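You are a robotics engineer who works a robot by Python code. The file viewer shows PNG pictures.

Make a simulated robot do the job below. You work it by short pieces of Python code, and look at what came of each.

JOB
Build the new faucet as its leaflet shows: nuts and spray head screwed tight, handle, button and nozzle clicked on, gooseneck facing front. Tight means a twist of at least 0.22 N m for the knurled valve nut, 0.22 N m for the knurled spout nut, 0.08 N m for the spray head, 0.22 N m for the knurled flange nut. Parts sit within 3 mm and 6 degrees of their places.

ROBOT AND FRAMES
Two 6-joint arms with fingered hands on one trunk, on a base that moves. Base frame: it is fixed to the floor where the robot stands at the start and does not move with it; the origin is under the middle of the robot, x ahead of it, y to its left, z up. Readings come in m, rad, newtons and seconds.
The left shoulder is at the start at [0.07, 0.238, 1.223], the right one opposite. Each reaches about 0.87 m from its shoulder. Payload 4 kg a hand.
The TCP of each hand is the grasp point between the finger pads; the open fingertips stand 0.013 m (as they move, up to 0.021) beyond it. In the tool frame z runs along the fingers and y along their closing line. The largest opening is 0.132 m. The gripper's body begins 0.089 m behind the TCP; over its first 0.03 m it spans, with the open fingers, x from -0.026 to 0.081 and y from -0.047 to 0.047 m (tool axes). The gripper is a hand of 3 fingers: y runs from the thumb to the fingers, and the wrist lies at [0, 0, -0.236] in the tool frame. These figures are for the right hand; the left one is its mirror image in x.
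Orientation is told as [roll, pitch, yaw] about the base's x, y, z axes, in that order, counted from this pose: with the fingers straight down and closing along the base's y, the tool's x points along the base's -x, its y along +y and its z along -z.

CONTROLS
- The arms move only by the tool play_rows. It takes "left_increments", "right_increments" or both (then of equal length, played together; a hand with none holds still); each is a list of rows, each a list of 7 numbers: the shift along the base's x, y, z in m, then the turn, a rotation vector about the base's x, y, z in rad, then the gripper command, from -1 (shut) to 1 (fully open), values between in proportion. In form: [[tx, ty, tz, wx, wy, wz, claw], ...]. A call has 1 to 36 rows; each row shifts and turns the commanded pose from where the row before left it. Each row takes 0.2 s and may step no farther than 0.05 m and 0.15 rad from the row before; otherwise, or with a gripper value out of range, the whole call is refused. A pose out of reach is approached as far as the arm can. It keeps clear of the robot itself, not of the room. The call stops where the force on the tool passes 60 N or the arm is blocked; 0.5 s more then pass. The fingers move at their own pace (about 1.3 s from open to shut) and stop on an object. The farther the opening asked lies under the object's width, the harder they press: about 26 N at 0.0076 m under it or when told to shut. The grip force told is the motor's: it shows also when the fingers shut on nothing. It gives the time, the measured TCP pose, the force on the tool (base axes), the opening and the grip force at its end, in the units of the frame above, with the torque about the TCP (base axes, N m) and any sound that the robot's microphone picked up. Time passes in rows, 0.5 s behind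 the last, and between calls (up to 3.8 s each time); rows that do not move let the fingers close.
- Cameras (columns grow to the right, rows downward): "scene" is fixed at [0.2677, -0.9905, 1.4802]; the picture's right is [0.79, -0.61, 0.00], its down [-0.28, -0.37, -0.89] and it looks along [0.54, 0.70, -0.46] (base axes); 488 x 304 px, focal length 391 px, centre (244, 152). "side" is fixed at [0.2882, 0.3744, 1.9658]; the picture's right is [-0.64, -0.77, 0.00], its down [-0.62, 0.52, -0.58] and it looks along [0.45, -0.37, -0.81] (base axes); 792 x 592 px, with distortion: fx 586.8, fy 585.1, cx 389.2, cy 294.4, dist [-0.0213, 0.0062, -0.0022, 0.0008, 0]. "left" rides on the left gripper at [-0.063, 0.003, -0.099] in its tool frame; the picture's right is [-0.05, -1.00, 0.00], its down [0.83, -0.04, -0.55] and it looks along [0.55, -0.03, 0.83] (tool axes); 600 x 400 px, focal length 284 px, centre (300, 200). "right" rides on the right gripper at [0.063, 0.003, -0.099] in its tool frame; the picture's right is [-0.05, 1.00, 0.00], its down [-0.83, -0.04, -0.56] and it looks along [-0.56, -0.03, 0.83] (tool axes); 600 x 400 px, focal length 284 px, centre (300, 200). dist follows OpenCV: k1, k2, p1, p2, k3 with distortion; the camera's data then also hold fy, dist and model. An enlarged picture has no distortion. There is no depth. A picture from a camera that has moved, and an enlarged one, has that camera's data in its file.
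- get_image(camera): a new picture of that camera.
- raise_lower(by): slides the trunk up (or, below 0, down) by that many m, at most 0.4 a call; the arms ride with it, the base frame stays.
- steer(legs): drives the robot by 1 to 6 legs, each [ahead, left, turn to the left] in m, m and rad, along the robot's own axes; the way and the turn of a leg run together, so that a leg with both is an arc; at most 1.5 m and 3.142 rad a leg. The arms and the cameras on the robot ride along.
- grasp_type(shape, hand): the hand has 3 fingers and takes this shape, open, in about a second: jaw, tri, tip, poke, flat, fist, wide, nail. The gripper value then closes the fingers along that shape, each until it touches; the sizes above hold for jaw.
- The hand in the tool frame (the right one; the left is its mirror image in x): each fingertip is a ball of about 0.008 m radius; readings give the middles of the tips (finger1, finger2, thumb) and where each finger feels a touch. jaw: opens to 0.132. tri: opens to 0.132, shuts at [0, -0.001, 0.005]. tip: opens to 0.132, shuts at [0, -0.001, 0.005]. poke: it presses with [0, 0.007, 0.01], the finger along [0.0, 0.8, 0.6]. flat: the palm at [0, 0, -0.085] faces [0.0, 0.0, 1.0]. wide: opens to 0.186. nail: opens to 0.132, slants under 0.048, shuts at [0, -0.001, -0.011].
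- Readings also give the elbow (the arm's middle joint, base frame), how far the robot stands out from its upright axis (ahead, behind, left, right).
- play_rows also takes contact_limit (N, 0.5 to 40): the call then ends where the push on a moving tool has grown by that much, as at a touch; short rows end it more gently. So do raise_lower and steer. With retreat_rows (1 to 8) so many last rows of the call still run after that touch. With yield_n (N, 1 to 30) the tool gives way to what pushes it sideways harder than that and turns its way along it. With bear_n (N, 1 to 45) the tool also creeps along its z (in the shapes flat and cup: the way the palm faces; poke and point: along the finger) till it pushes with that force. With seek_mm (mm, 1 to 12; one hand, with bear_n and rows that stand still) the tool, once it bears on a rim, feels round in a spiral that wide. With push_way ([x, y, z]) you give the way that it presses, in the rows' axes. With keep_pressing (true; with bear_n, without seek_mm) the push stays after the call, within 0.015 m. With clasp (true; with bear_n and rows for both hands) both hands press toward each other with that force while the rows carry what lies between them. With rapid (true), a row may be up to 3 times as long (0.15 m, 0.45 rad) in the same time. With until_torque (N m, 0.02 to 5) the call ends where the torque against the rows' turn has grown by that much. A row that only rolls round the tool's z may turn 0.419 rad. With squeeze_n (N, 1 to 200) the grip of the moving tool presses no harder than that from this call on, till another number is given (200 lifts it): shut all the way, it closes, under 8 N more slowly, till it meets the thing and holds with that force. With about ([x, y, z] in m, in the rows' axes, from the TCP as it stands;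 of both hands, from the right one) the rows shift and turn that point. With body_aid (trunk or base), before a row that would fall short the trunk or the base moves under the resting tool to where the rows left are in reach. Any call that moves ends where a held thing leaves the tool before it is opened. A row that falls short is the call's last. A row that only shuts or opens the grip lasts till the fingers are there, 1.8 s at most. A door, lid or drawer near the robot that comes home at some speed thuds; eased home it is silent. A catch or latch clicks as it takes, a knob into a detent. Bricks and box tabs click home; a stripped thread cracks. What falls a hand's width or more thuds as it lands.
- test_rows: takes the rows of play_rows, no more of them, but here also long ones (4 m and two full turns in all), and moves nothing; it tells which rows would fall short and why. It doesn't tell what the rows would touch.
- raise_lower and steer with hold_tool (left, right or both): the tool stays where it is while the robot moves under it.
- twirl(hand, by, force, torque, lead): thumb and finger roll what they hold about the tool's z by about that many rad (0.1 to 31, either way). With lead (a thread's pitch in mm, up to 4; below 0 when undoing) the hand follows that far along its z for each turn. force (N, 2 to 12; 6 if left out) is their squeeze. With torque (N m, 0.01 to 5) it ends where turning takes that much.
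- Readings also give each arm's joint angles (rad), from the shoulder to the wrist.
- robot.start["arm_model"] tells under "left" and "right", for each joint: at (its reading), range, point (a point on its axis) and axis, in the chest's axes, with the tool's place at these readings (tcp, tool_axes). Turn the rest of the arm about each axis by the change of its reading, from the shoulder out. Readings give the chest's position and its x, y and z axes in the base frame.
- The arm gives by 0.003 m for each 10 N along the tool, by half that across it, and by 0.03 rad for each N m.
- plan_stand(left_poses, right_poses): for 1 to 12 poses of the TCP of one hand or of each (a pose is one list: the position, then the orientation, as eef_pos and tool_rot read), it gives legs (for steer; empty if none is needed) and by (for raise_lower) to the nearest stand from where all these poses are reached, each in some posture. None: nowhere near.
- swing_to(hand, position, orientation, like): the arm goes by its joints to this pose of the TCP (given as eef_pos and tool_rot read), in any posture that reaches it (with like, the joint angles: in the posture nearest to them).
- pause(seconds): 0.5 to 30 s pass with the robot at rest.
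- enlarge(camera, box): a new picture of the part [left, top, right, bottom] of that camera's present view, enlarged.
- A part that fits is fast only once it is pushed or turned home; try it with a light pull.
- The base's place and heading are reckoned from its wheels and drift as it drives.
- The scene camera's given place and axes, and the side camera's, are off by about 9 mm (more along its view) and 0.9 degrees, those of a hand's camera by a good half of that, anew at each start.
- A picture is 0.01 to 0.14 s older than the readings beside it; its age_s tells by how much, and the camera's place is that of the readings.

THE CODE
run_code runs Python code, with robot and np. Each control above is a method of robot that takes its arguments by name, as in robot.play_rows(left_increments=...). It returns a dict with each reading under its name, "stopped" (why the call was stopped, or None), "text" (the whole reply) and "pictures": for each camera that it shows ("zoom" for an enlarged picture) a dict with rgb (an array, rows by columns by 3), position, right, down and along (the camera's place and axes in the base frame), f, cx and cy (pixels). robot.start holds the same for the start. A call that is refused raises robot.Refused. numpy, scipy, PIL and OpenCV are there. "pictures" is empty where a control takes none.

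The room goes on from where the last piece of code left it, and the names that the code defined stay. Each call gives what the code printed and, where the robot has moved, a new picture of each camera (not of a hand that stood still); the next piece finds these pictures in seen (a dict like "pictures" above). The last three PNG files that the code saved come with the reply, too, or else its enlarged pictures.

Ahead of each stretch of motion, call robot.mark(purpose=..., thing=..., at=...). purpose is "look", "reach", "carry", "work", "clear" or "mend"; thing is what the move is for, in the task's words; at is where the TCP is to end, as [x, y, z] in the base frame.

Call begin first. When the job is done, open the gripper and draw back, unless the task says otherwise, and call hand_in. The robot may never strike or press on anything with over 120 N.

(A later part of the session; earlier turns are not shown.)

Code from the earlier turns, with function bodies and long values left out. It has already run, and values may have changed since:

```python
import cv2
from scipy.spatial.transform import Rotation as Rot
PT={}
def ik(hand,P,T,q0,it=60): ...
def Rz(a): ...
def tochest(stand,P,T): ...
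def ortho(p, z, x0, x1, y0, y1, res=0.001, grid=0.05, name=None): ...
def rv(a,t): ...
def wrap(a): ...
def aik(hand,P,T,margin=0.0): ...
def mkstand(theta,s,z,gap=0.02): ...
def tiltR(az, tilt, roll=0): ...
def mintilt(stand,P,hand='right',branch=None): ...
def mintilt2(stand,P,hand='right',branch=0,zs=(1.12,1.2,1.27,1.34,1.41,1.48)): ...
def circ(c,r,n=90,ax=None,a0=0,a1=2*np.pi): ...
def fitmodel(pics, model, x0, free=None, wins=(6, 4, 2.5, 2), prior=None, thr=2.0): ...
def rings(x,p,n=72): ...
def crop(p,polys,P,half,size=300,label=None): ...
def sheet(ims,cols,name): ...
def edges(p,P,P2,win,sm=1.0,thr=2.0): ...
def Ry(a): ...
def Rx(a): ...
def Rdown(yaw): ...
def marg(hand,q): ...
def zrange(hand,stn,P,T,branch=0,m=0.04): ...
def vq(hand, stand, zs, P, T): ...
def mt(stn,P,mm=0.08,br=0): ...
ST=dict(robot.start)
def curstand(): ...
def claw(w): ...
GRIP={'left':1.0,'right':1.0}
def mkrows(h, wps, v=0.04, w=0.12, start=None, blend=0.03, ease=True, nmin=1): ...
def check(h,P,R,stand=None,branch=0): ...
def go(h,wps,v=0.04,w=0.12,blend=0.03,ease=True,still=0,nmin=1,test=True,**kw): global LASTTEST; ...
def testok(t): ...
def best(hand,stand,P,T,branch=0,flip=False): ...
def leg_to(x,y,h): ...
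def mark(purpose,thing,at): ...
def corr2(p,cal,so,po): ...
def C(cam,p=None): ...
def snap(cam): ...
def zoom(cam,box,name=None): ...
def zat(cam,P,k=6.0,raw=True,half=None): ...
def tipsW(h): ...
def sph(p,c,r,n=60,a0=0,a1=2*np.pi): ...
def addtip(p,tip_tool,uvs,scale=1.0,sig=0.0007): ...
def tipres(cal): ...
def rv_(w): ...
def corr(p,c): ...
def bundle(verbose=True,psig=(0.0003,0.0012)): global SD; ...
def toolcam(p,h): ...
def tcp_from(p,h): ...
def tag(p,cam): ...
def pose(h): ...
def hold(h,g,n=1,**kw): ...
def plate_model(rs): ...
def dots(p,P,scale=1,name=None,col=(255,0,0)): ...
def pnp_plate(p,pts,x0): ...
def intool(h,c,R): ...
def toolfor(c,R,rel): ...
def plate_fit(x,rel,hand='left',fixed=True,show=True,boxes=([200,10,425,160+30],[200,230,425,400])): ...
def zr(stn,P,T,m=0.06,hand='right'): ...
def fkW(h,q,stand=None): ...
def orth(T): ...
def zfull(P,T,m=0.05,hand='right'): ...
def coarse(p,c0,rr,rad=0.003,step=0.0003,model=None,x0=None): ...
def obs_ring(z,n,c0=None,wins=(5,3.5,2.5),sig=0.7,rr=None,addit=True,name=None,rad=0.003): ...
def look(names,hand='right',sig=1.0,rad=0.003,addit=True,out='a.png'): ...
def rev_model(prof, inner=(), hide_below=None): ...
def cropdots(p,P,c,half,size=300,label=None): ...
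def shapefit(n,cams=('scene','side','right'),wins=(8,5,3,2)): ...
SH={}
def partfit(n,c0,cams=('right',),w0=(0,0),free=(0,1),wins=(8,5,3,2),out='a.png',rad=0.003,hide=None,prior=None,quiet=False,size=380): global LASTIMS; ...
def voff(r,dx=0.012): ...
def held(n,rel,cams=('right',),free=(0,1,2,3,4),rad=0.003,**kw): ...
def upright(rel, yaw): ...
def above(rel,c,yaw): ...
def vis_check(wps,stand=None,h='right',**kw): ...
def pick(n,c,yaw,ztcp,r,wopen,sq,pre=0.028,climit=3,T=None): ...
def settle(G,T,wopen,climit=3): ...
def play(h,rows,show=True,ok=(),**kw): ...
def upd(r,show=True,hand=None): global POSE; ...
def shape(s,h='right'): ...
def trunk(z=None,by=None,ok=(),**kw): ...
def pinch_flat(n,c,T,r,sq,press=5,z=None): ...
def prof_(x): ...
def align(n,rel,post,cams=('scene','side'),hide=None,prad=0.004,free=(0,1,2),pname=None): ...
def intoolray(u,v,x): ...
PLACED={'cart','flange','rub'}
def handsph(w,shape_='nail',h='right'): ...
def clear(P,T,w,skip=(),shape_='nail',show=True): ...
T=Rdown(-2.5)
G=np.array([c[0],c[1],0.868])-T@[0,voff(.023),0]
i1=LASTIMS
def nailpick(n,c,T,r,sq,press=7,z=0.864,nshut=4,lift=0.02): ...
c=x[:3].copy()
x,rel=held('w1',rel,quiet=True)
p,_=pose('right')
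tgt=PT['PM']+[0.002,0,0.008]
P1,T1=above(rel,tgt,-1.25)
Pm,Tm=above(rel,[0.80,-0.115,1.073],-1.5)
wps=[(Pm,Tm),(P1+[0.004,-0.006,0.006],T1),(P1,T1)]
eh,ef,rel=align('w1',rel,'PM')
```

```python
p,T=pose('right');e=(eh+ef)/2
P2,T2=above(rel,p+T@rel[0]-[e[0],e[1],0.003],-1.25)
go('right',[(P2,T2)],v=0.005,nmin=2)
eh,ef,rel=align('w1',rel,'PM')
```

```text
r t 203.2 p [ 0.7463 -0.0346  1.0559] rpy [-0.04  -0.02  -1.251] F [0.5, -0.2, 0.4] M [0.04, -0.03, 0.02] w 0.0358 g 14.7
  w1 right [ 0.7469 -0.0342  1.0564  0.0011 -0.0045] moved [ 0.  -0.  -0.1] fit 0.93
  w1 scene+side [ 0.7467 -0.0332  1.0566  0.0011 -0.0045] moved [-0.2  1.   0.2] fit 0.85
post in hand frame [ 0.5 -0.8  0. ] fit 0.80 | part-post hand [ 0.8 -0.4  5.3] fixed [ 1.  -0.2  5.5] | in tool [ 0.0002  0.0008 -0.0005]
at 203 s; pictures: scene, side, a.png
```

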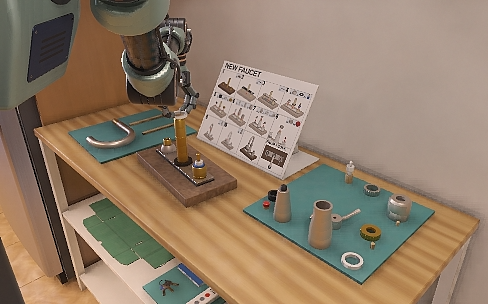

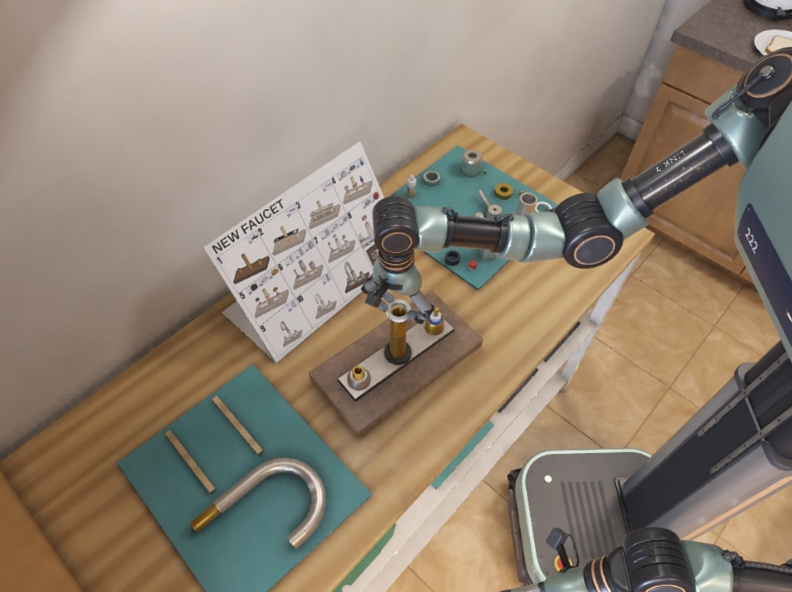

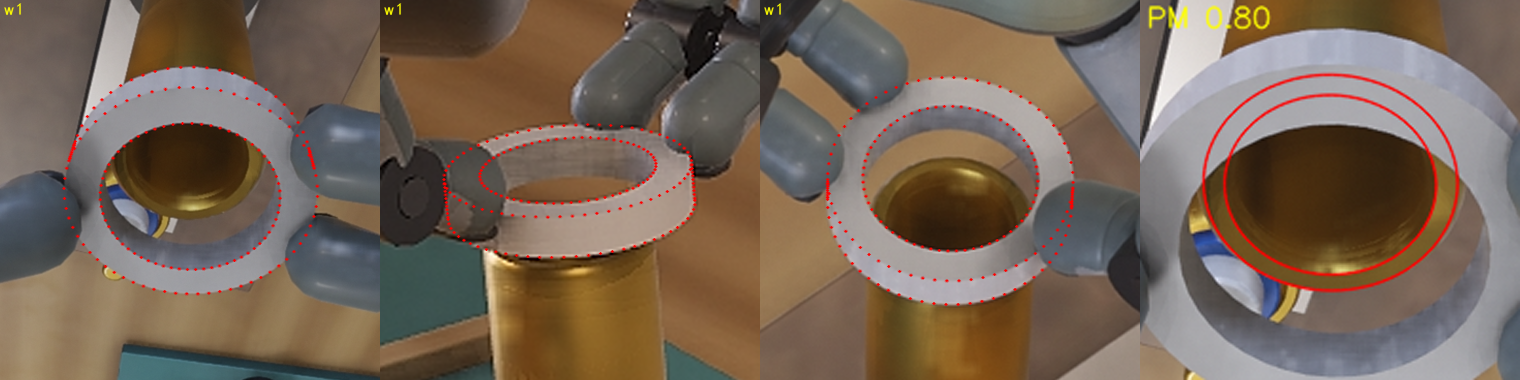

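```python
p,T=pose('right')
r=go('right',[(p+[-0.0006,0.0002,-0.003],T),(p+[-0.0006,0.0002,-0.018],T)],v=0.005,blend=0.001,contact_limit=5)
if not r['stopped']:
    p,T=pose('right')
    r=go('right',[([p[0],p[1],0.972],T)],v=0.005,contact_limit=7)
x,rel=held('w1',rel,('scene','side'),free=(0,1,2))
```

```text
r t 204.7 p [ 0.7458 -0.0342  1.0372] rpy [-0.039 -0.02  -1.251] F [-0.6, 0.5, 0.3] M [0.0, 0.0, 0.05] w 0.0354 g 14.6
r t 208.0 p [ 0.7463 -0.0333  0.9735] rpy [-0.041 -0.024 -1.249] F [0.0, 0.7, 0.4] M [0.0, -0.03, -0.01] w 0.0354 g 13.9
  w1 scene+side [ 0.746  -0.0334  0.9732 -0.0024 -0.0049] moved [-1.  -0.5 -0.8] fit 0.66
at 208 s; pictures: scene, right, side, a.png
```

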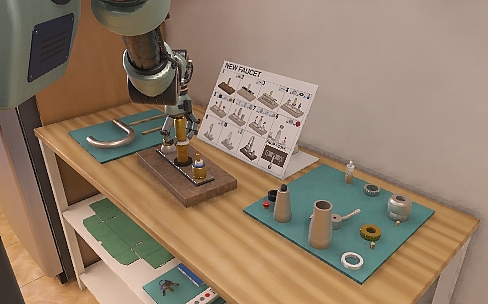

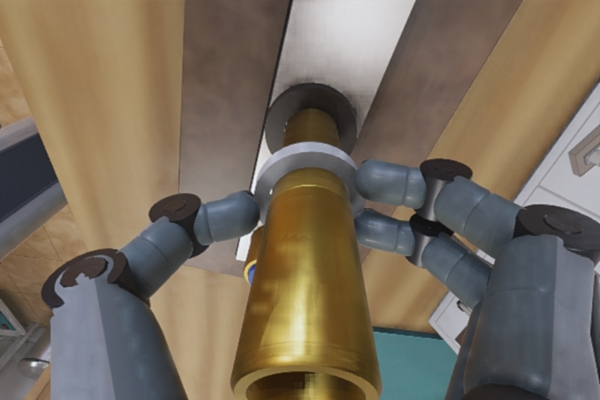

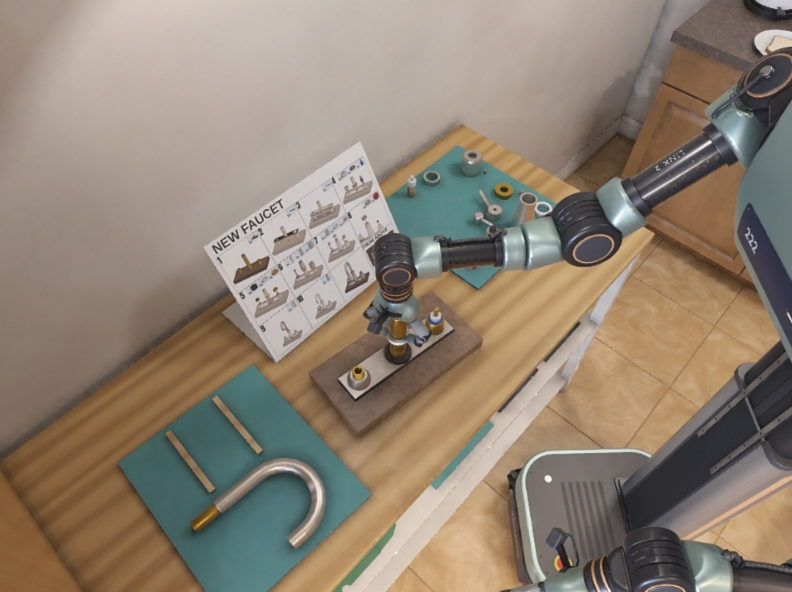

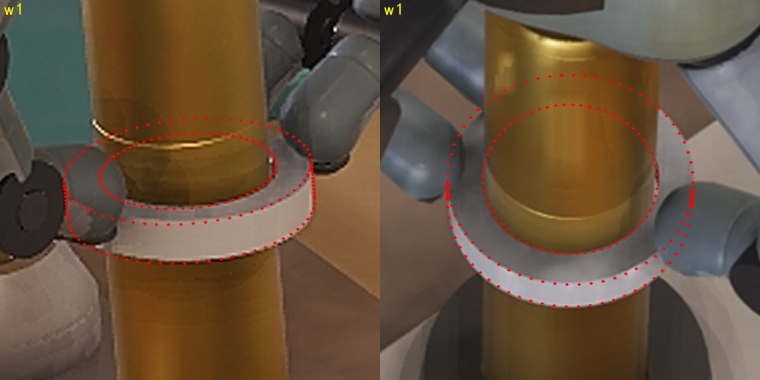

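```python
p,T=pose('right')
mark('clear','white washer',[p[0],p[1],1.08])
r=hold('right',claw(0.052),1)
PLACED.add('w1')
x=partfit('w1',[*PT['PM'][:2],0.9118],('scene','side'),free=(0,1,2),rad=0.002)
c=SH['vnut'][0][:3].copy()
for yaw in np.arange(-3.2,1.1,0.3): print(round(yaw,1),zfull([c[0],c[1],0.868],Rdown(yaw)),end=' ');clear([c[0],c[1],0.868],Rdown(yaw),0.052,('vnut',))
```

```text
r t 208.9 p [ 0.7463 -0.0339  0.9728] rpy [-0.041 -0.021 -1.25 ] F [0.3, -0.2, 0.1] M [0.0, -0.02, -0.01] w 0.0506 g 0.0
  w1 scene+side [ 0.7459 -0.033   0.9117  0.      0.    ] moved [ 0.2 -0.1 -0.1] fit 0.91
-3.2 1.33-1.49 [('lever2', 0), ('lever3', 3), ('lever1', 5)]
-2.9 1.33-1.49 [('lever1', 5), ('lever2', 9), ('lever0', 9)]
-2.6 1.33-1.49 [('handle', 9), ('lever0', 14), ('lever1', 17)]
-2.3 1.33-1.49 [('handle', 15), ('lever0', 27), ('peg1', 27)]
-2.0 1.33-1.49 [('peg1', 22), ('dome', 23), ('handle', 29)]
-1.7 1.33-1.49 [('dome', 19), ('peg1', 24), ('peg2', 24)]
-1.4 1.33-1.49 [('peg2', 13), ('dome', 19), ('peg1', 23)]
-1.1 1.33-1.49 [('peg2', 0), ('lever4', 12), ('lever3', 21)]
-0.8 1.33-1.49 [('peg2', -7), ('lever4', -1), ('lever3', 5)]
-0.5 1.33-1.49 [('lever3', -3), ('peg2', 1), ('lever2', 2)]
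-0.2 1.33-1.49 [('lever4', -2), ('lever3', -1), ('lever2', 0)]
0.1 1.33-1.49 [('lever2', -1), ('lever3', 0), ('lever1', 6)]
0.4 1.33-1.49 [('lever1', 2), ('lever2', 5), ('lever0', 8)]
0.7 1.33-1.49 [('handle', 7), ('lever0', 11), ('lever1', 13)]
1.0 1.33-1.49 [('handle', 12), ('lever0', 23), ('lever1', 28)]
at 209 s; pictures: scene, right, side, a.png
```

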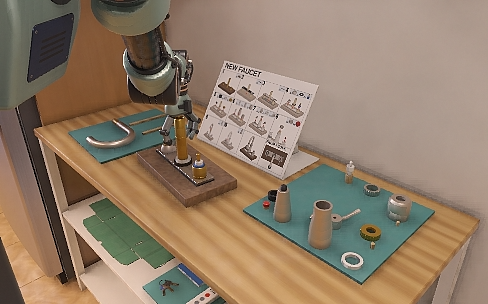

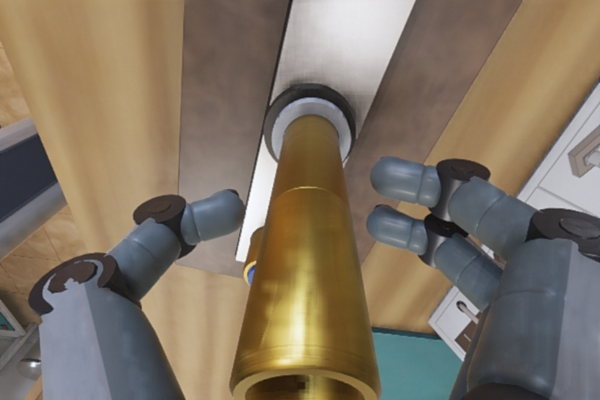

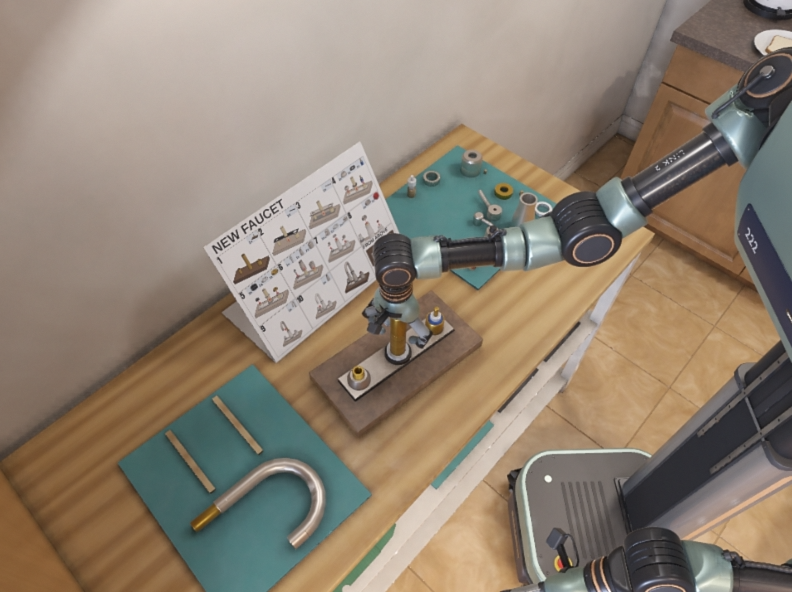

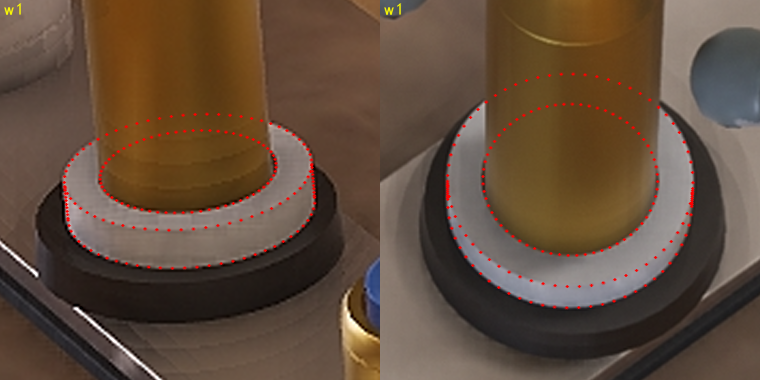

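```python
T=Rdown(-1.9);G=np.array([c[0],c[1],0.868])-T@[0,voff(.0235),0]
mark('reach','knurled valve nut',G)
wps=[([p[0],p[1],1.08],Rdown(-1.25),claw(0.051)),([0.85,-0.25,1.06],Rdown(-1.6),claw(0.051)),([G[0],G[1],0.99],T,claw(0.051)),([G[0],G[1],0.905],T,claw(0.051))]
rows=vis_check(wps,v=0.04,blend=0.015)
_,P_,R_=mkrows('right',wps,v=0.04,blend=0.015);print(min(clear(a,b,0.051,show=False) for a,b in zip(P_,R_.as_matrix())))
go('right',wps,v=0.04,blend=0.015)
x=partfit('vnut',c,('right',),rad=0.004)
```

```text
margins 0.05 [0.29 0.29 0.27 0.17 0.11 0.08 0.06 0.05 0.06 0.09 0.13 0.2  0.29 0.39 0.5  0.61 0.72 0.81 0.79 0.82 0.69 0.57 0.5 ] q [-0.04  0.92  0.    0.85  1.08 -1.13  0.6 ]
0.020735425052823078
r t 214.4 p [ 0.9554 -0.5753  0.9066] rpy [ 0.002 -0.006 -1.9  ] F [0.1, -0.6, 0.3] M [-0.01, 0.0, -0.02] w 0.0513 g 0.1
  vnut right [ 0.9547 -0.5761  0.8693  0.      0.    ] moved [-1.1 -1.3  0. ] fit 0.91
at 214 s; pictures: scene, right, side, a.png
```

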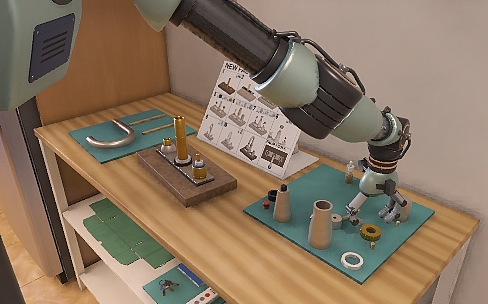

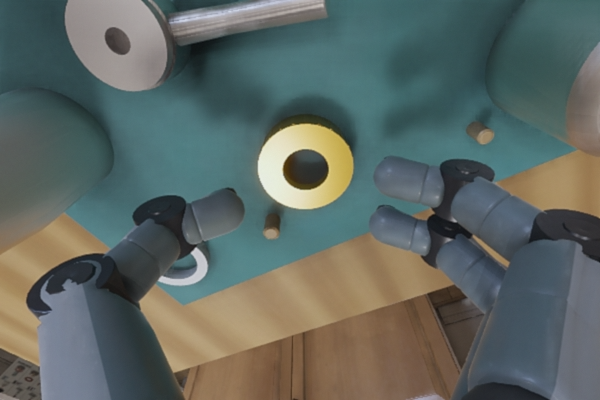

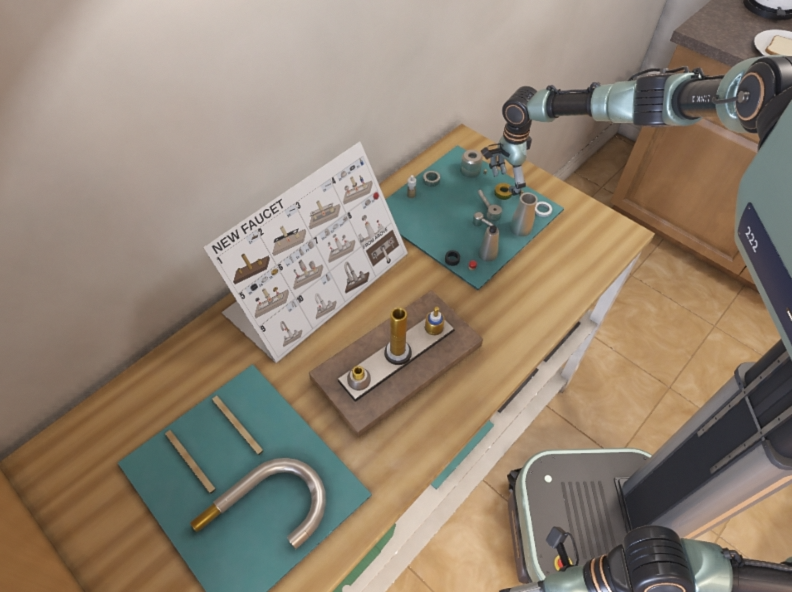

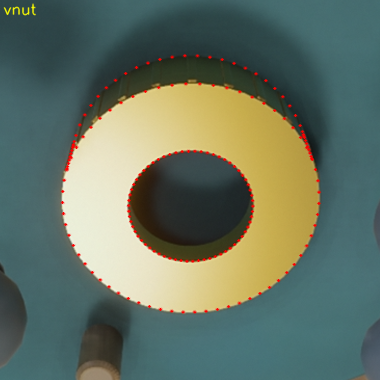

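```python
c=x[:3].copy()
rel,p=nailpick('vnut',c,T,0.0235,16,press=3,nshut=3)
mark('carry','knurled valve nut',[PT['PR'][0],PT['PR'][1],0.937])
go('right',[(p+[0,0,0.028],T)],v=0.01)
x,rel=held('vnut',rel);print(rel[0],ST['right_fingertips'],ST['right_touch'])
```

```text
r t 215.7 p [ 0.9536 -0.5759  0.877 ] rpy [-0.004  0.006 -1.9  ] F [0.0, -0.8, -0.4] M [0.0, -0.02, -0.02] w 0.0513 g 0.1
r t 217.3 p [ 0.9549 -0.576   0.8683] rpy [ 0.003  0.002 -1.9  ] F [0.4, 0.3, 1.1] M [0.01, -0.01, 0.0] w 0.051 g 0.1
   STOP: stopped in row 5 (right hand): the force on the tool changed by as much as was asked 
r t 219.2 p [ 0.9538 -0.5753  0.8656] rpy [ 0.005  0.002 -1.9  ] F [-1.1, -0.4, 2.3] M [0.0, -0.04, -0.03] w 0.0394 g 15.4
[[0.0121, 0.028, -0.0105], [-0.0124, 0.0269, -0.0111], [-0.0001, -0.0284, -0.0119]] [[0.0086, 0.023, -0.0083], [-0.0067, 0.0227, -0.0071], [-0.001, -0.022, -0.0111]]
r t 220.5 p [ 0.9532 -0.5761  0.8931] rpy [-0.007 -0.006 -1.902] F [-0.4, -0.2, -1.0] M [0.0, 0.02, -0.01] w 0.0393 g 16.0
  vnut right [ 0.9541 -0.5754  0.8966 -0.0091  0.0164] moved [-0.1  1.6 -0.2] fit 0.90
[ 0.001   0.0005 -0.0035] [[0.0121, 0.028, -0.0105], [-0.0124, 0.0269, -0.0111], [-0.0001, -0.0284, -0.0119]] [[0.0086, 0.0229, -0.0073], [-0.007, 0.0219, -0.0067], [-0.0004, -0.0234, -0.0112]]
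at 221 s; pictures: scene, right, side, a.png
```

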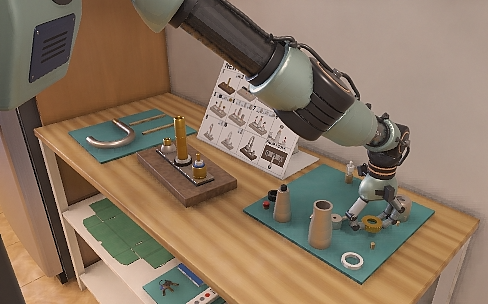

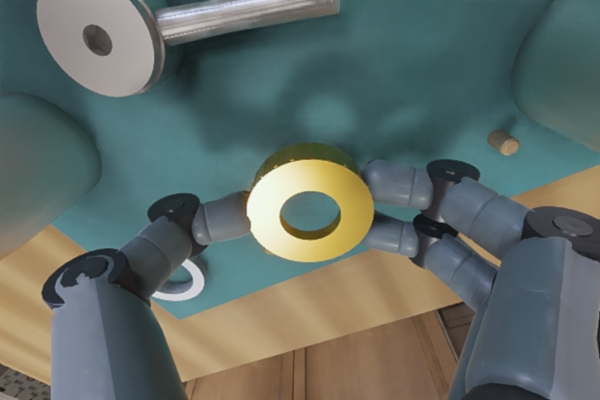

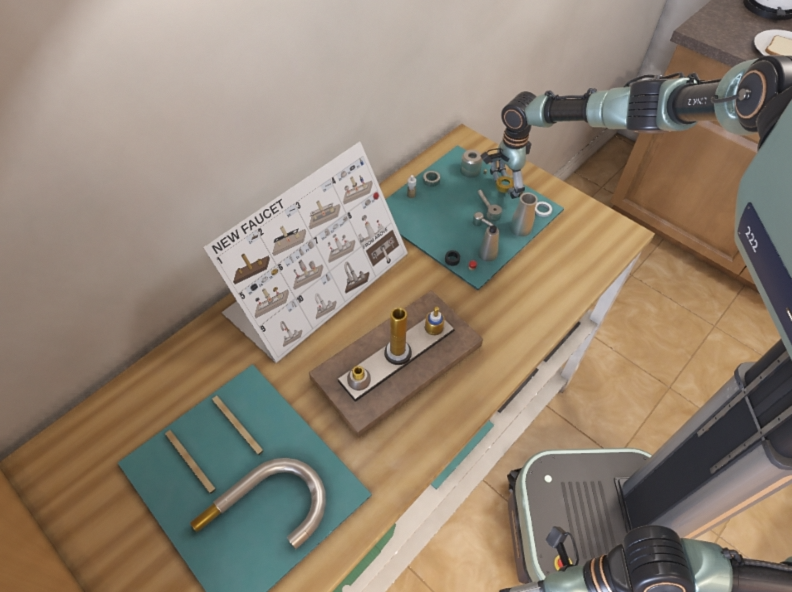

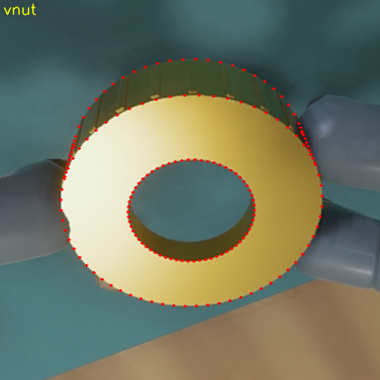

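```python
p,T=pose('right');YW=0.7
P1,T1=above(rel,[PT['PR'][0]+0.001,PT['PR'][1],0.985],YW)
wps=[([p[0],p[1],0.96],Rdown(-1.75)),([0.935,-0.50,1.0],Rdown(-1.3)),([0.86,-0.30,1.0],Rdown(-0.3)),(P1+[0.01,-0.02,0.012],Rdown(0.6)),(P1,T1)]
rows=vis_check(wps,v=0.04,w=0.14,blend=0.012)
_,P_,R_=mkrows('right',wps,v=0.04,w=0.14,blend=0.012);print([round(clear(a,b,0.04,('vnut',),show=False),3) for a,b in zip(P_,R_.as_matrix())])
PLACED.add('vnut')
go('right',wps,v=0.04,w=0.14,blend=0.012)
x,rel=held('vnut',rel);i1=LASTIMS
xf,_=held('vnut',rel,('scene','side'),free=(0,1,2));i2=LASTIMS
CART0=np.array([PT['PR'][0],PT['PR'][1],0.9086])
xc=partfit('cart',CART0,('scene','side'),hide=0.031,rad=0.002);i3=LASTIMS
sheet(i1+i2+i3,5,'a.png')
```

```text
margins 0.21 [0.42 0.55 0.72 0.83 0.83 0.79 0.73 0.66 0.59 0.52 0.46 0.4  0.35 0.31 0.27 0.25 0.23 0.22 0.21 0.21 0.24 0.26] q [ 0.33  0.01  0.    1.41  0.01 -1.75 -1.37]
[np.float64(0.034), np.float64(0.041), np.float64(0.05), np.float64(0.045), np.float64(0.042), np.float64(0.046), np.float64(0.048), np.float64(0.052), np.float64(0.06), np.float64(0.056), np.float64(0.046), np.float64(0.046), np.float64(0.055), np.float64(0.067), np.float64(0.08), np.float64(0.097), np.float64(0.117), np.float64(0.139), np.float64(0.158), np.float64(0.174), np.float64(0.184), np.float64(0.189)]
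r t 225.2 p [ 0.7462 -0.1336  0.9814] rpy [0.01  0.011 0.699] F [0.4, -0.5, -1.8] M [0.01, 0.01, -0.01] w 0.0392 g 16.4
  vnut right [ 0.7453 -0.1336  0.9845  0.0007 -0.0027] moved [ 0.2  0.2 -0.4] fit 0.82
  vnut scene+side [ 0.7437 -0.1342  0.9849  0.0007 -0.0027] moved [-1.6 -0.6  0.4] fit 0.70
  cart scene+side [ 0.7438 -0.1354  0.9086  0.      0.    ] moved [-0.9 -0.4  0. ] fit 0.62
at 225 s; pictures: scene, right, side, a.png
```

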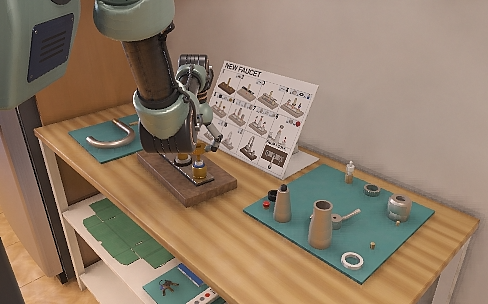

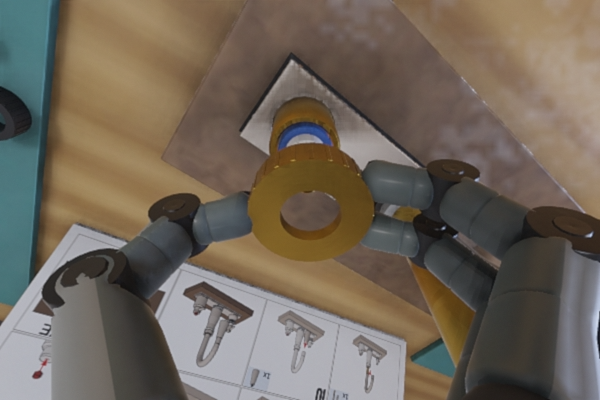

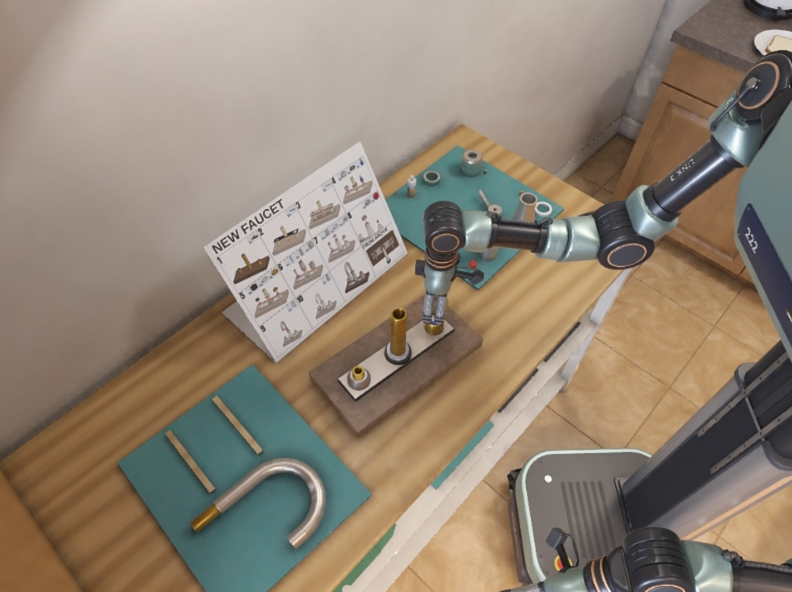

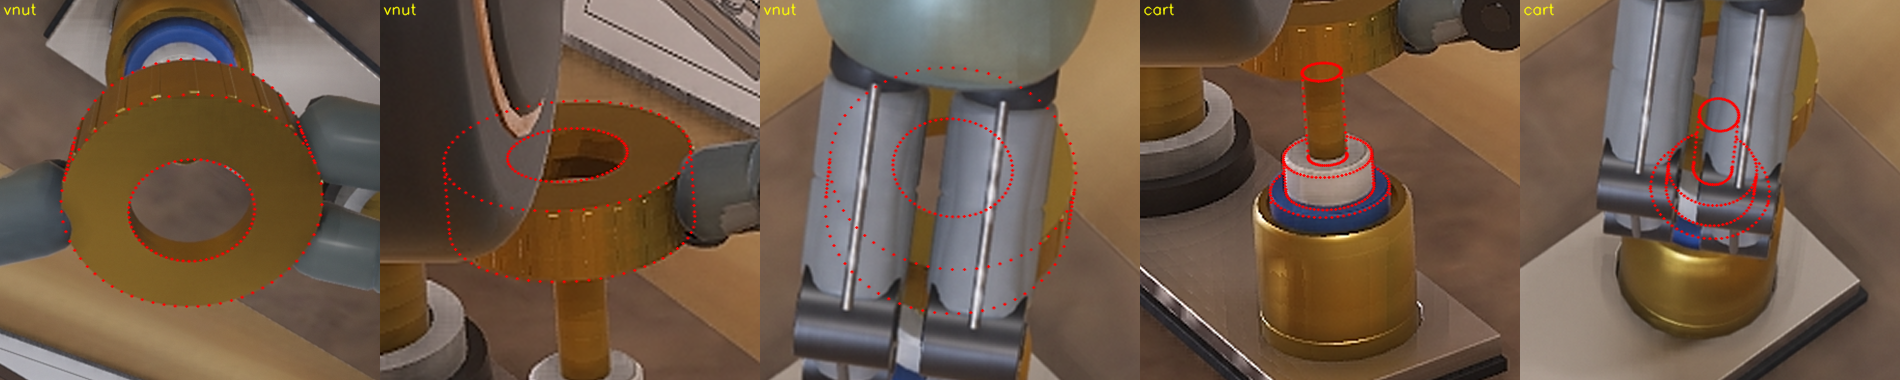

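```python
p,T=pose('right');P2=p+[0.0,-0.0012,0.947-x[2]]
go('right',[(P2+[0,0,0.02],T),(P2,T)],v=0.01,blend=0.002)
x,rel=held('vnut',rel);i1=LASTIMS
xf,_=held('vnut',rel,('scene',),free=(0,1,2),prior=[.002,.002,.0005,1,1]);i2=LASTIMS
xh=partfit('cart',CART0,('right',),hide=0.052,rad=0.003);i3=LASTIMS
z=zat('right',[*PT['PR'][:2],0.96],half=0.03)
sheet(i1+i2+i3+[cv2.resize(z['rgb'],(570,380))[:,95:475]],4,'a.png')
```

```text
r t 227.4 p [ 0.7495 -0.1356  0.9427] rpy [0.012 0.011 0.697] F [0.7, 0.5, -1.1] M [-0.01, -0.02, -0.01] w 0.0387 g 16.4
  vnut right [ 0.7485 -0.1356  0.9457  0.0026  0.0023] moved [-0.1 -0.  -0.1] fit 0.78
  vnut scene [ 0.7461 -0.134   0.9456  0.0026  0.0023] moved [-2.4  1.7 -0.1] fit 0.93
  cart right [ 0.7471 -0.1353  0.9086  0.      0.    ] moved [ 2.5 -0.3  0. ] fit 0.77
at 227 s; pictures: scene, right, side, a.png
```

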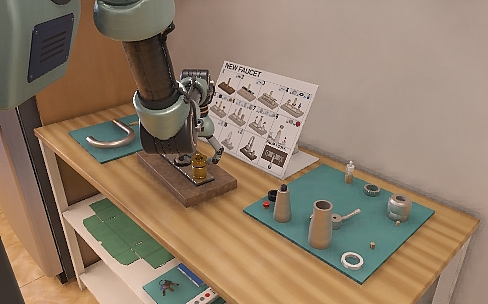

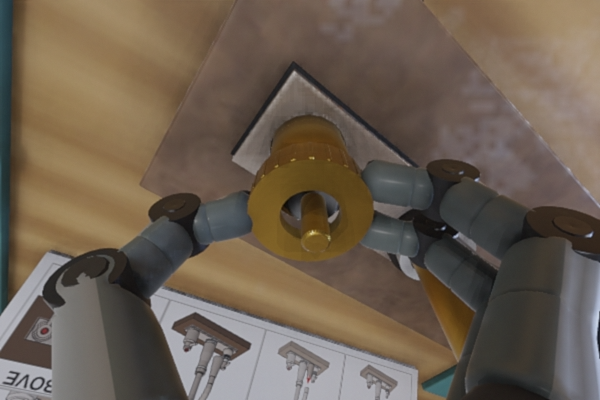

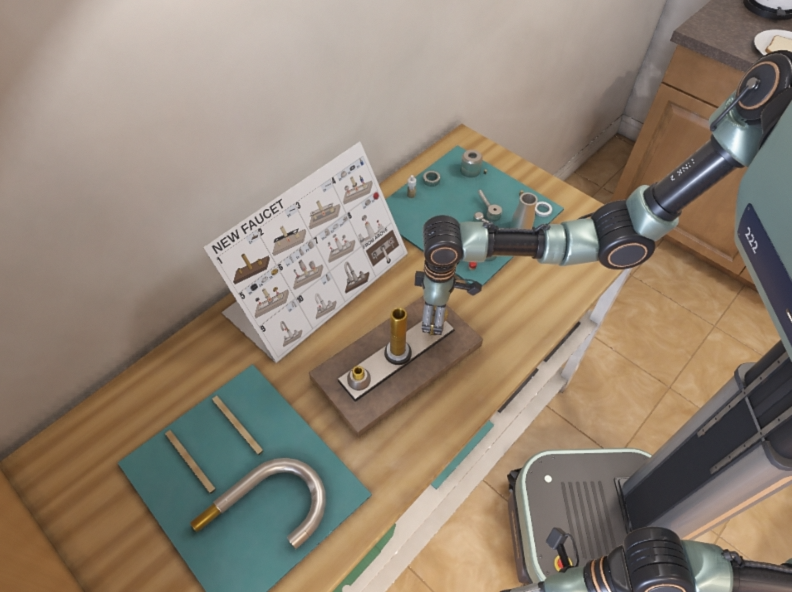

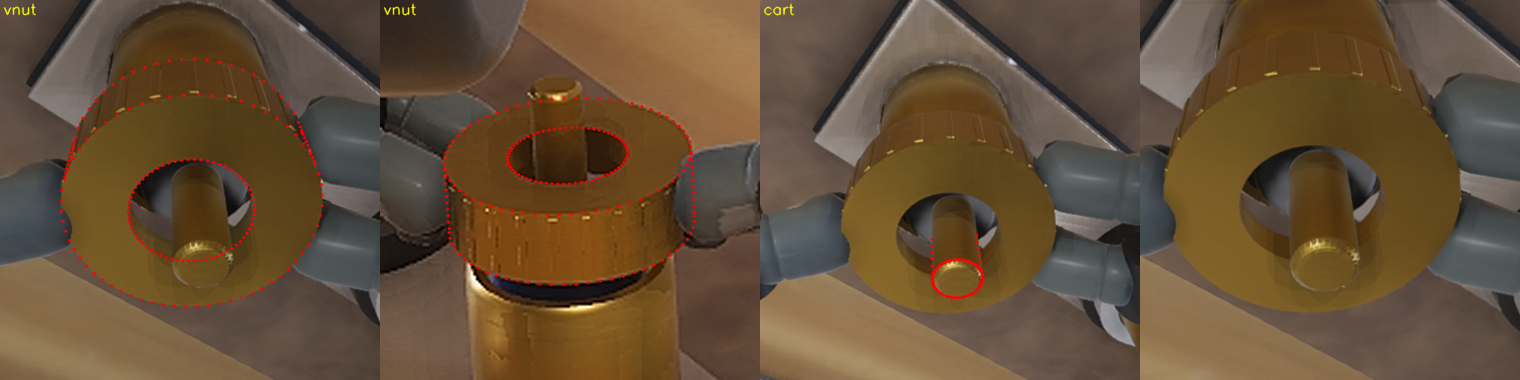

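```python
p,T=pose('right');d=np.array([-0.0014,0.0003,0])
r=go('right',[(p+d+[0,0,-0.002],T),(p+d+[0,0,-0.016],T)],v=0.003,blend=0.0005,contact_limit=5)
def vn():
    global rel
    x,rel=held('vnut',rel);i1=LASTIMS
    xf,_=held('vnut',rel,('scene',),free=(0,1,2),prior=[.002,.002,.0005,1,1]);i2=LASTIMS
    xh=partfit('cart',CART0,('right',),hide=0.052,rad=0.003);i3=LASTIMS
    sheet(i1+i2+i3,3,'a.png');print('nut-cart',((x[:3]-xh[:3])*1000).round(1),rel[0])
    return x
x=vn()
```

```text
r t 229.1 p [ 0.7473 -0.1343  0.9354] rpy [0.011 0.009 0.699] F [0.5, 0.5, 0.5] M [-0.04, -0.02, -0.02] w 0.039 g 16.1
   STOP: stopped in row 6 (right hand): the force on the tool changed by as much as was asked 
  vnut right [ 0.7468 -0.1343  0.9385  0.004  -0.0109] moved [0.5 0.1 0.1] fit 0.78
  vnut scene [ 0.7473 -0.1299  0.9352  0.004  -0.0109] moved [ 0.5  4.4 -3.3] fit 0.81
  cart right [ 0.7466 -0.1342  0.9086  0.      0.    ] moved [1.9 0.8 0. ] fit 0.71
nut-cart [ 0.3 -0.1 29.9] [ 0.0004  0.0003 -0.0031]
at 229 s; pictures: scene, right, side, a.png
```

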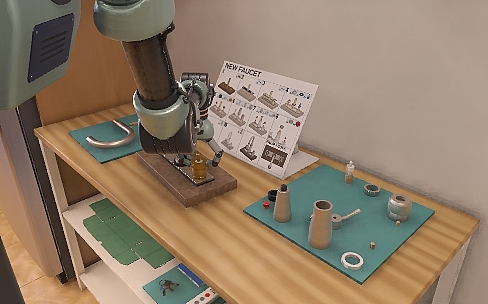

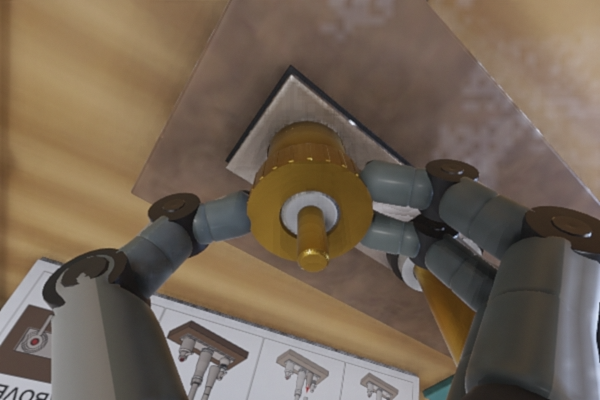

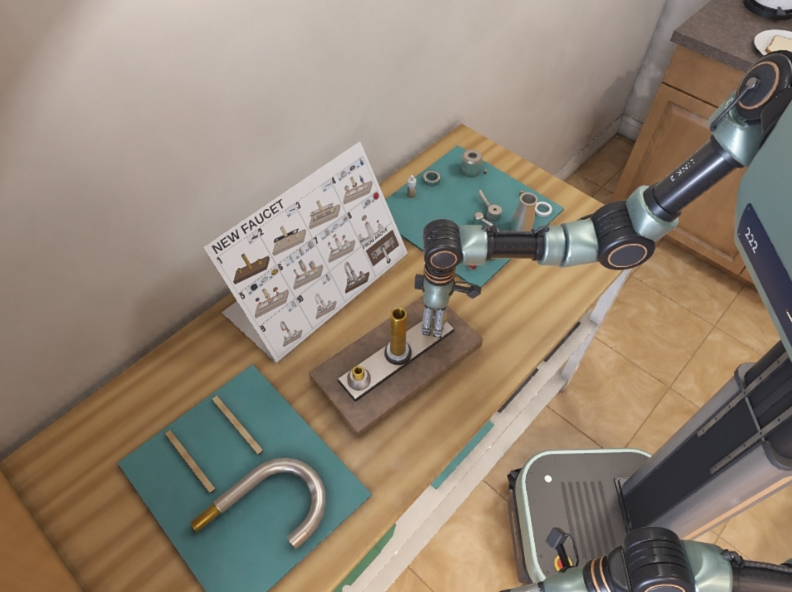

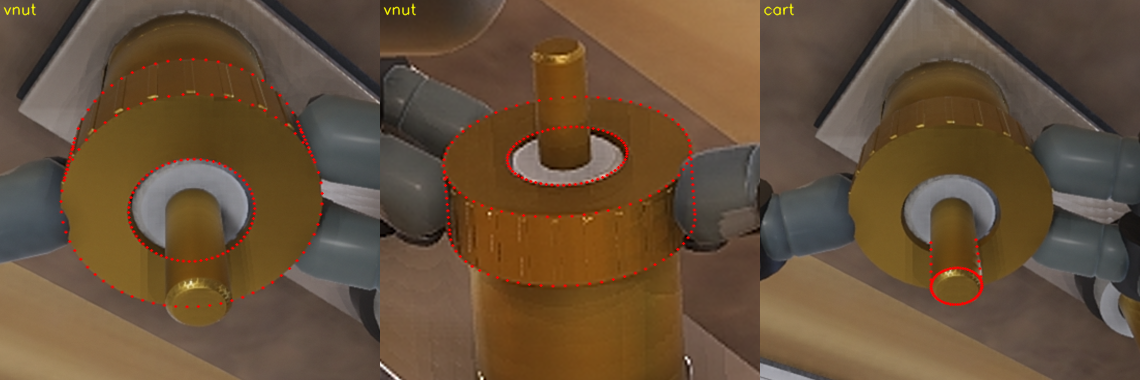

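```python
p,T=pose('right')
mark('work','knurled valve nut',p+[0,0,-0.006])
r=robot.twirl(hand='right',by=6.28,force=8,torque=0.3,lead=1.5);upd(r,hand='right');print(r['text'][:400]);print([k for k in r if k not in ST or 'roll' in k])
print(ST['right_fingertips'])
x=vn()
```

```text
r t 247.7 p [ 0.7454 -0.1364  0.9345] rpy [-0.014 -0.013 -2.44 ] F [0.8, -0.3, 0.3] M [-0.01, 0.01, 0.02] w 0.0508 g 0.0
     ['fingers rolled: 6.283', 'strokes: 3']
time_s: 247.7
left_eef_pos: [0.2624, 0.1742, 1.028]
left_tool_rot: [0.771, 0.034, -0.523]
left_wrist_force: [-0.3, -0.4, 0.6]
left_mean force: [0.08, -0.21, 0.08]
left_moment: [0.01, 0.01, 0.0]
left_width: 0.0602
left_grasp_force: 0.1
left_shape: jaw
left_fingertips: [[-0.0116, 0.0379, 0.005], [0.0124, 0.0383, 0.0049], [0.0001, -0.039, 0.0042]]
left_joint angles: [-0.393, 0.323, 0.0, 2.091, 0.009,
['fingers rolled']
[[0.0125, 0.0337, -0.007], [-0.0125, 0.034, -0.0076], [0.0004, -0.0356, -0.0102]]
  vnut right [ 0.7443 -0.1349  0.9369  0.0017  0.0034] moved [-1.6  1.5 -0.6] fit 0.77
  vnut scene [ 0.7442 -0.1351  0.9369  0.0017  0.0034] moved [-0.1 -0.2 -0. ] fit 0.80
  cart right [ 0.7437 -0.1349  0.9086  0.      0.    ] moved [-0.9  0.1  0. ] fit 0.71
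nut-cart [ 0.6  0.  28.3] [ 0.0001 -0.0019 -0.0024]
at 248 s; pictures: scene, right, side, a.png
```

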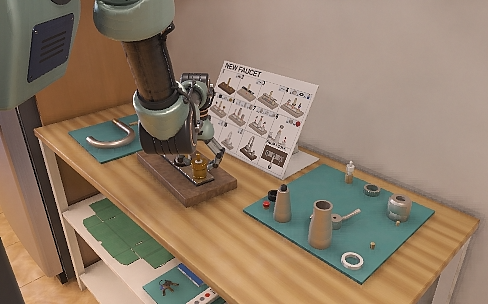

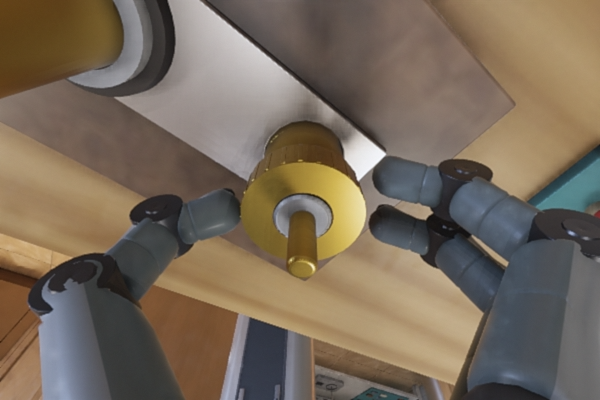

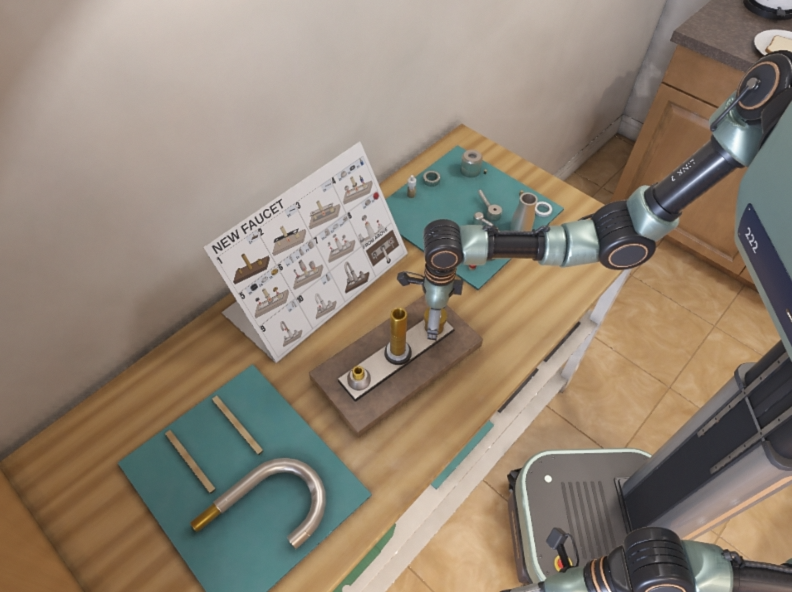

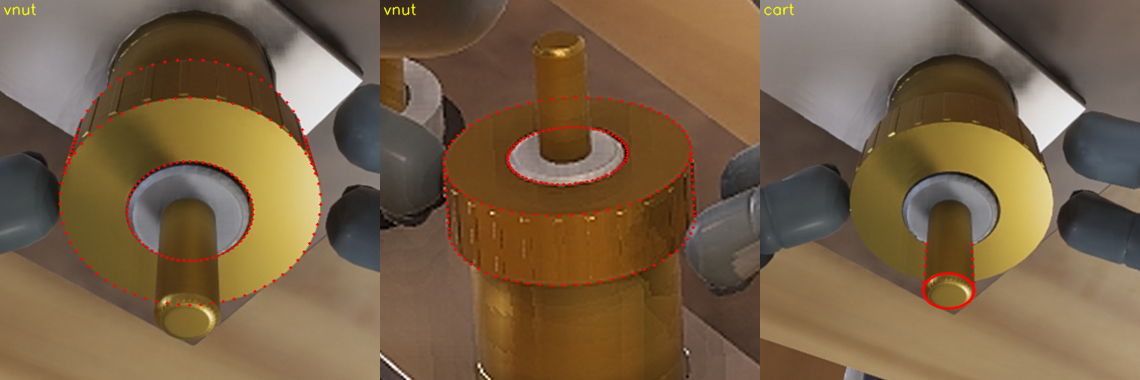

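```python
def yawof(T): return float(np.arctan2(-T[1,0],-T[0,0]))
def roll_rows(ang,g,axis=(0,0,1.),step=0.4,dz=0.0):
    n=int(np.ceil(abs(ang)/step-1e-6));a=np.array(axis,float)*ang/n
    return [[0,0,float(dz/n),*map(float,a),float(g)] for _ in range(n)]
AX=np.array([0.7452,-0.1346]);GO=claw(0.052);PITCH=0.0016
p,T=pose('right');q7=ST['right_joint angles'][6];print(q7,ST['right joints allow a turn about the tool\'s z of'] if 'right joints allow a turn about the tool\'s z of' in ST else [k for k in ST if 'allow' in k])
Tl=Rx(0.07)@Rdown(yawof(T));w0=Rot.from_matrix(Tl@T.T).as_rotvec();print('up axis leaned',-Tl[:,2])
back=2.1-yawof(T)
rows=[[float(AX[0]-p[0]),float(AX[1]-p[1]),0,*map(float,w0),GO]]+roll_rows(back,GO,-Tl[:,2])+[[0,0,0,-0.07,0,0,GO]]
t=robot.test_rows(right_increments=rows);print(t['text'][:300])
play('right',rows)
x=vn()
```

```text
1.763 [4.363, -1.571]
up axis leaned [-0.     -0.0699  0.9976]
every row is in reach
right fingertips at the last pose, as now bent (base frame): [[0.723, -0.162, 0.942], [0.71, -0.142, 0.942], [0.776, -0.117, 0.944]]
r t 251.0 p [ 0.744  -0.1326  0.9336] rpy [ 0.006 -0.     2.105] F [0.1, -0.1, 0.6] M [-0.03, -0.03, 0.03] w 0.0516 g 0.1
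  vnut right [ 0.7443 -0.1333  0.9369 -0.0108  0.0027] moved [-1.3 -1.5  0.8] fit 0.75
  vnut scene [ 0.7441 -0.1354  0.937  -0.0108  0.0027] moved [-0.3 -2.1  0.1] fit 0.78
  cart right [ 0.7438 -0.1329  0.9086  0.      0.    ] moved [-0.9  2.1  0. ] fit 0.59
nut-cart [ 0.6 -0.3 28.3] [ 0.0008  0.0001 -0.0033]
at 251 s; pictures: scene, right, side, a.png
```

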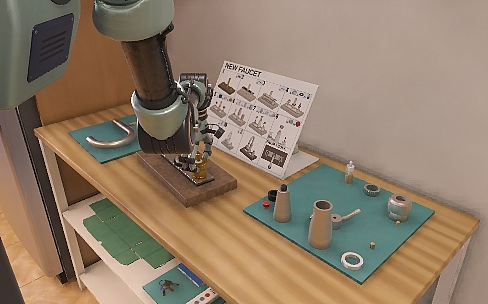

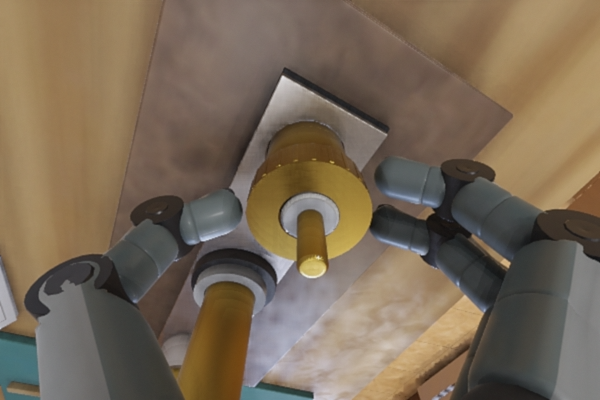

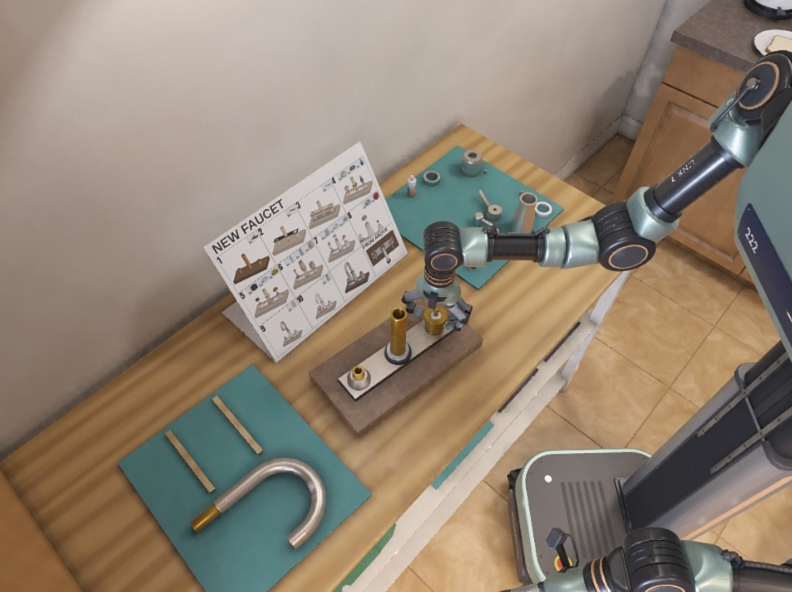

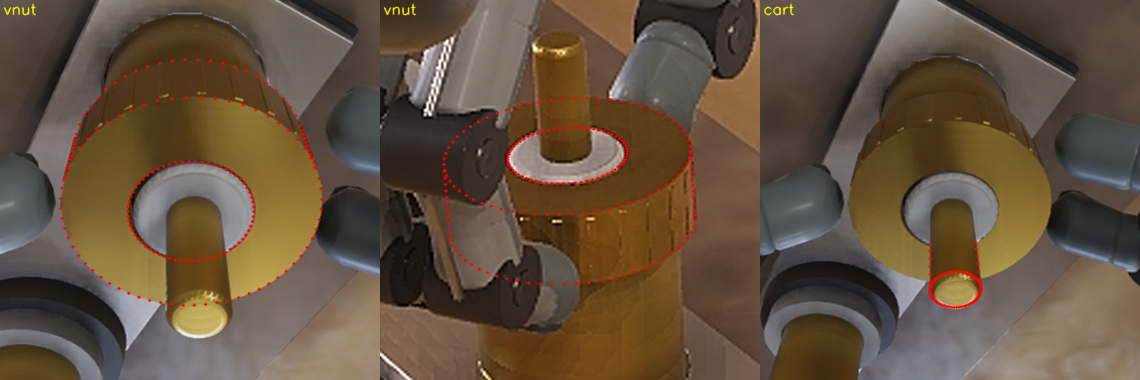

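```python
def stroke(ang,sq,ut,step=0.4,dz=0.0,h='right'):
    y0=yawof(pose(h)[1])
    rows=([[0,0,0,0,0,0,-1.]] if GRIP[h]>-1 else [])+roll_rows(-ang,-1,step=step,dz=dz)
    r=play(h,rows,squeeze_n=sq,until_torque=ut,ok=('torque',))
    print('   turned %.2f'%((y0-yawof(pose(h)[1])+0.3)%(2*np.pi)-0.3),r['stopped']);return r
r=stroke(3.2,12,0.12,dz=-PITCH/2)
x=vn();print(ST['right_fingertips'],ST['right_touch'])
```

```text
r t 253.7 p [ 0.7466 -0.1352  0.9328] rpy [ 0.007  0.001 -1.106] F [2.6, 1.5, 0.6] M [0.05, -0.07, 0.02] w 0.0362 g 11.7
   turned 3.21 None
  vnut right [ 0.7449 -0.1357  0.9358  0.0049  0.0075] moved [-1.4 -1.3 -0.3] fit 0.79
  vnut scene [ 0.7448 -0.1341  0.9358  0.0049  0.0075] moved [-0.   1.7 -0. ] fit 0.72
  cart right [ 0.7445 -0.1358  0.9086  0.      0.    ] moved [-0.1 -0.7  0. ] fit 0.64
nut-cart [ 0.3  0.  27.2] [ 0.0003 -0.0017 -0.003 ]
[[0.012, 0.0261, -0.0111], [-0.0118, 0.0251, -0.0101], [0.0004, -0.0303, -0.0109]] [[0.0086, 0.0209, -0.0062], [-0.0075, 0.0205, -0.0067], [-0.0002, -0.0248, -0.0109]]
at 254 s; pictures: scene, right, side, a.png
```

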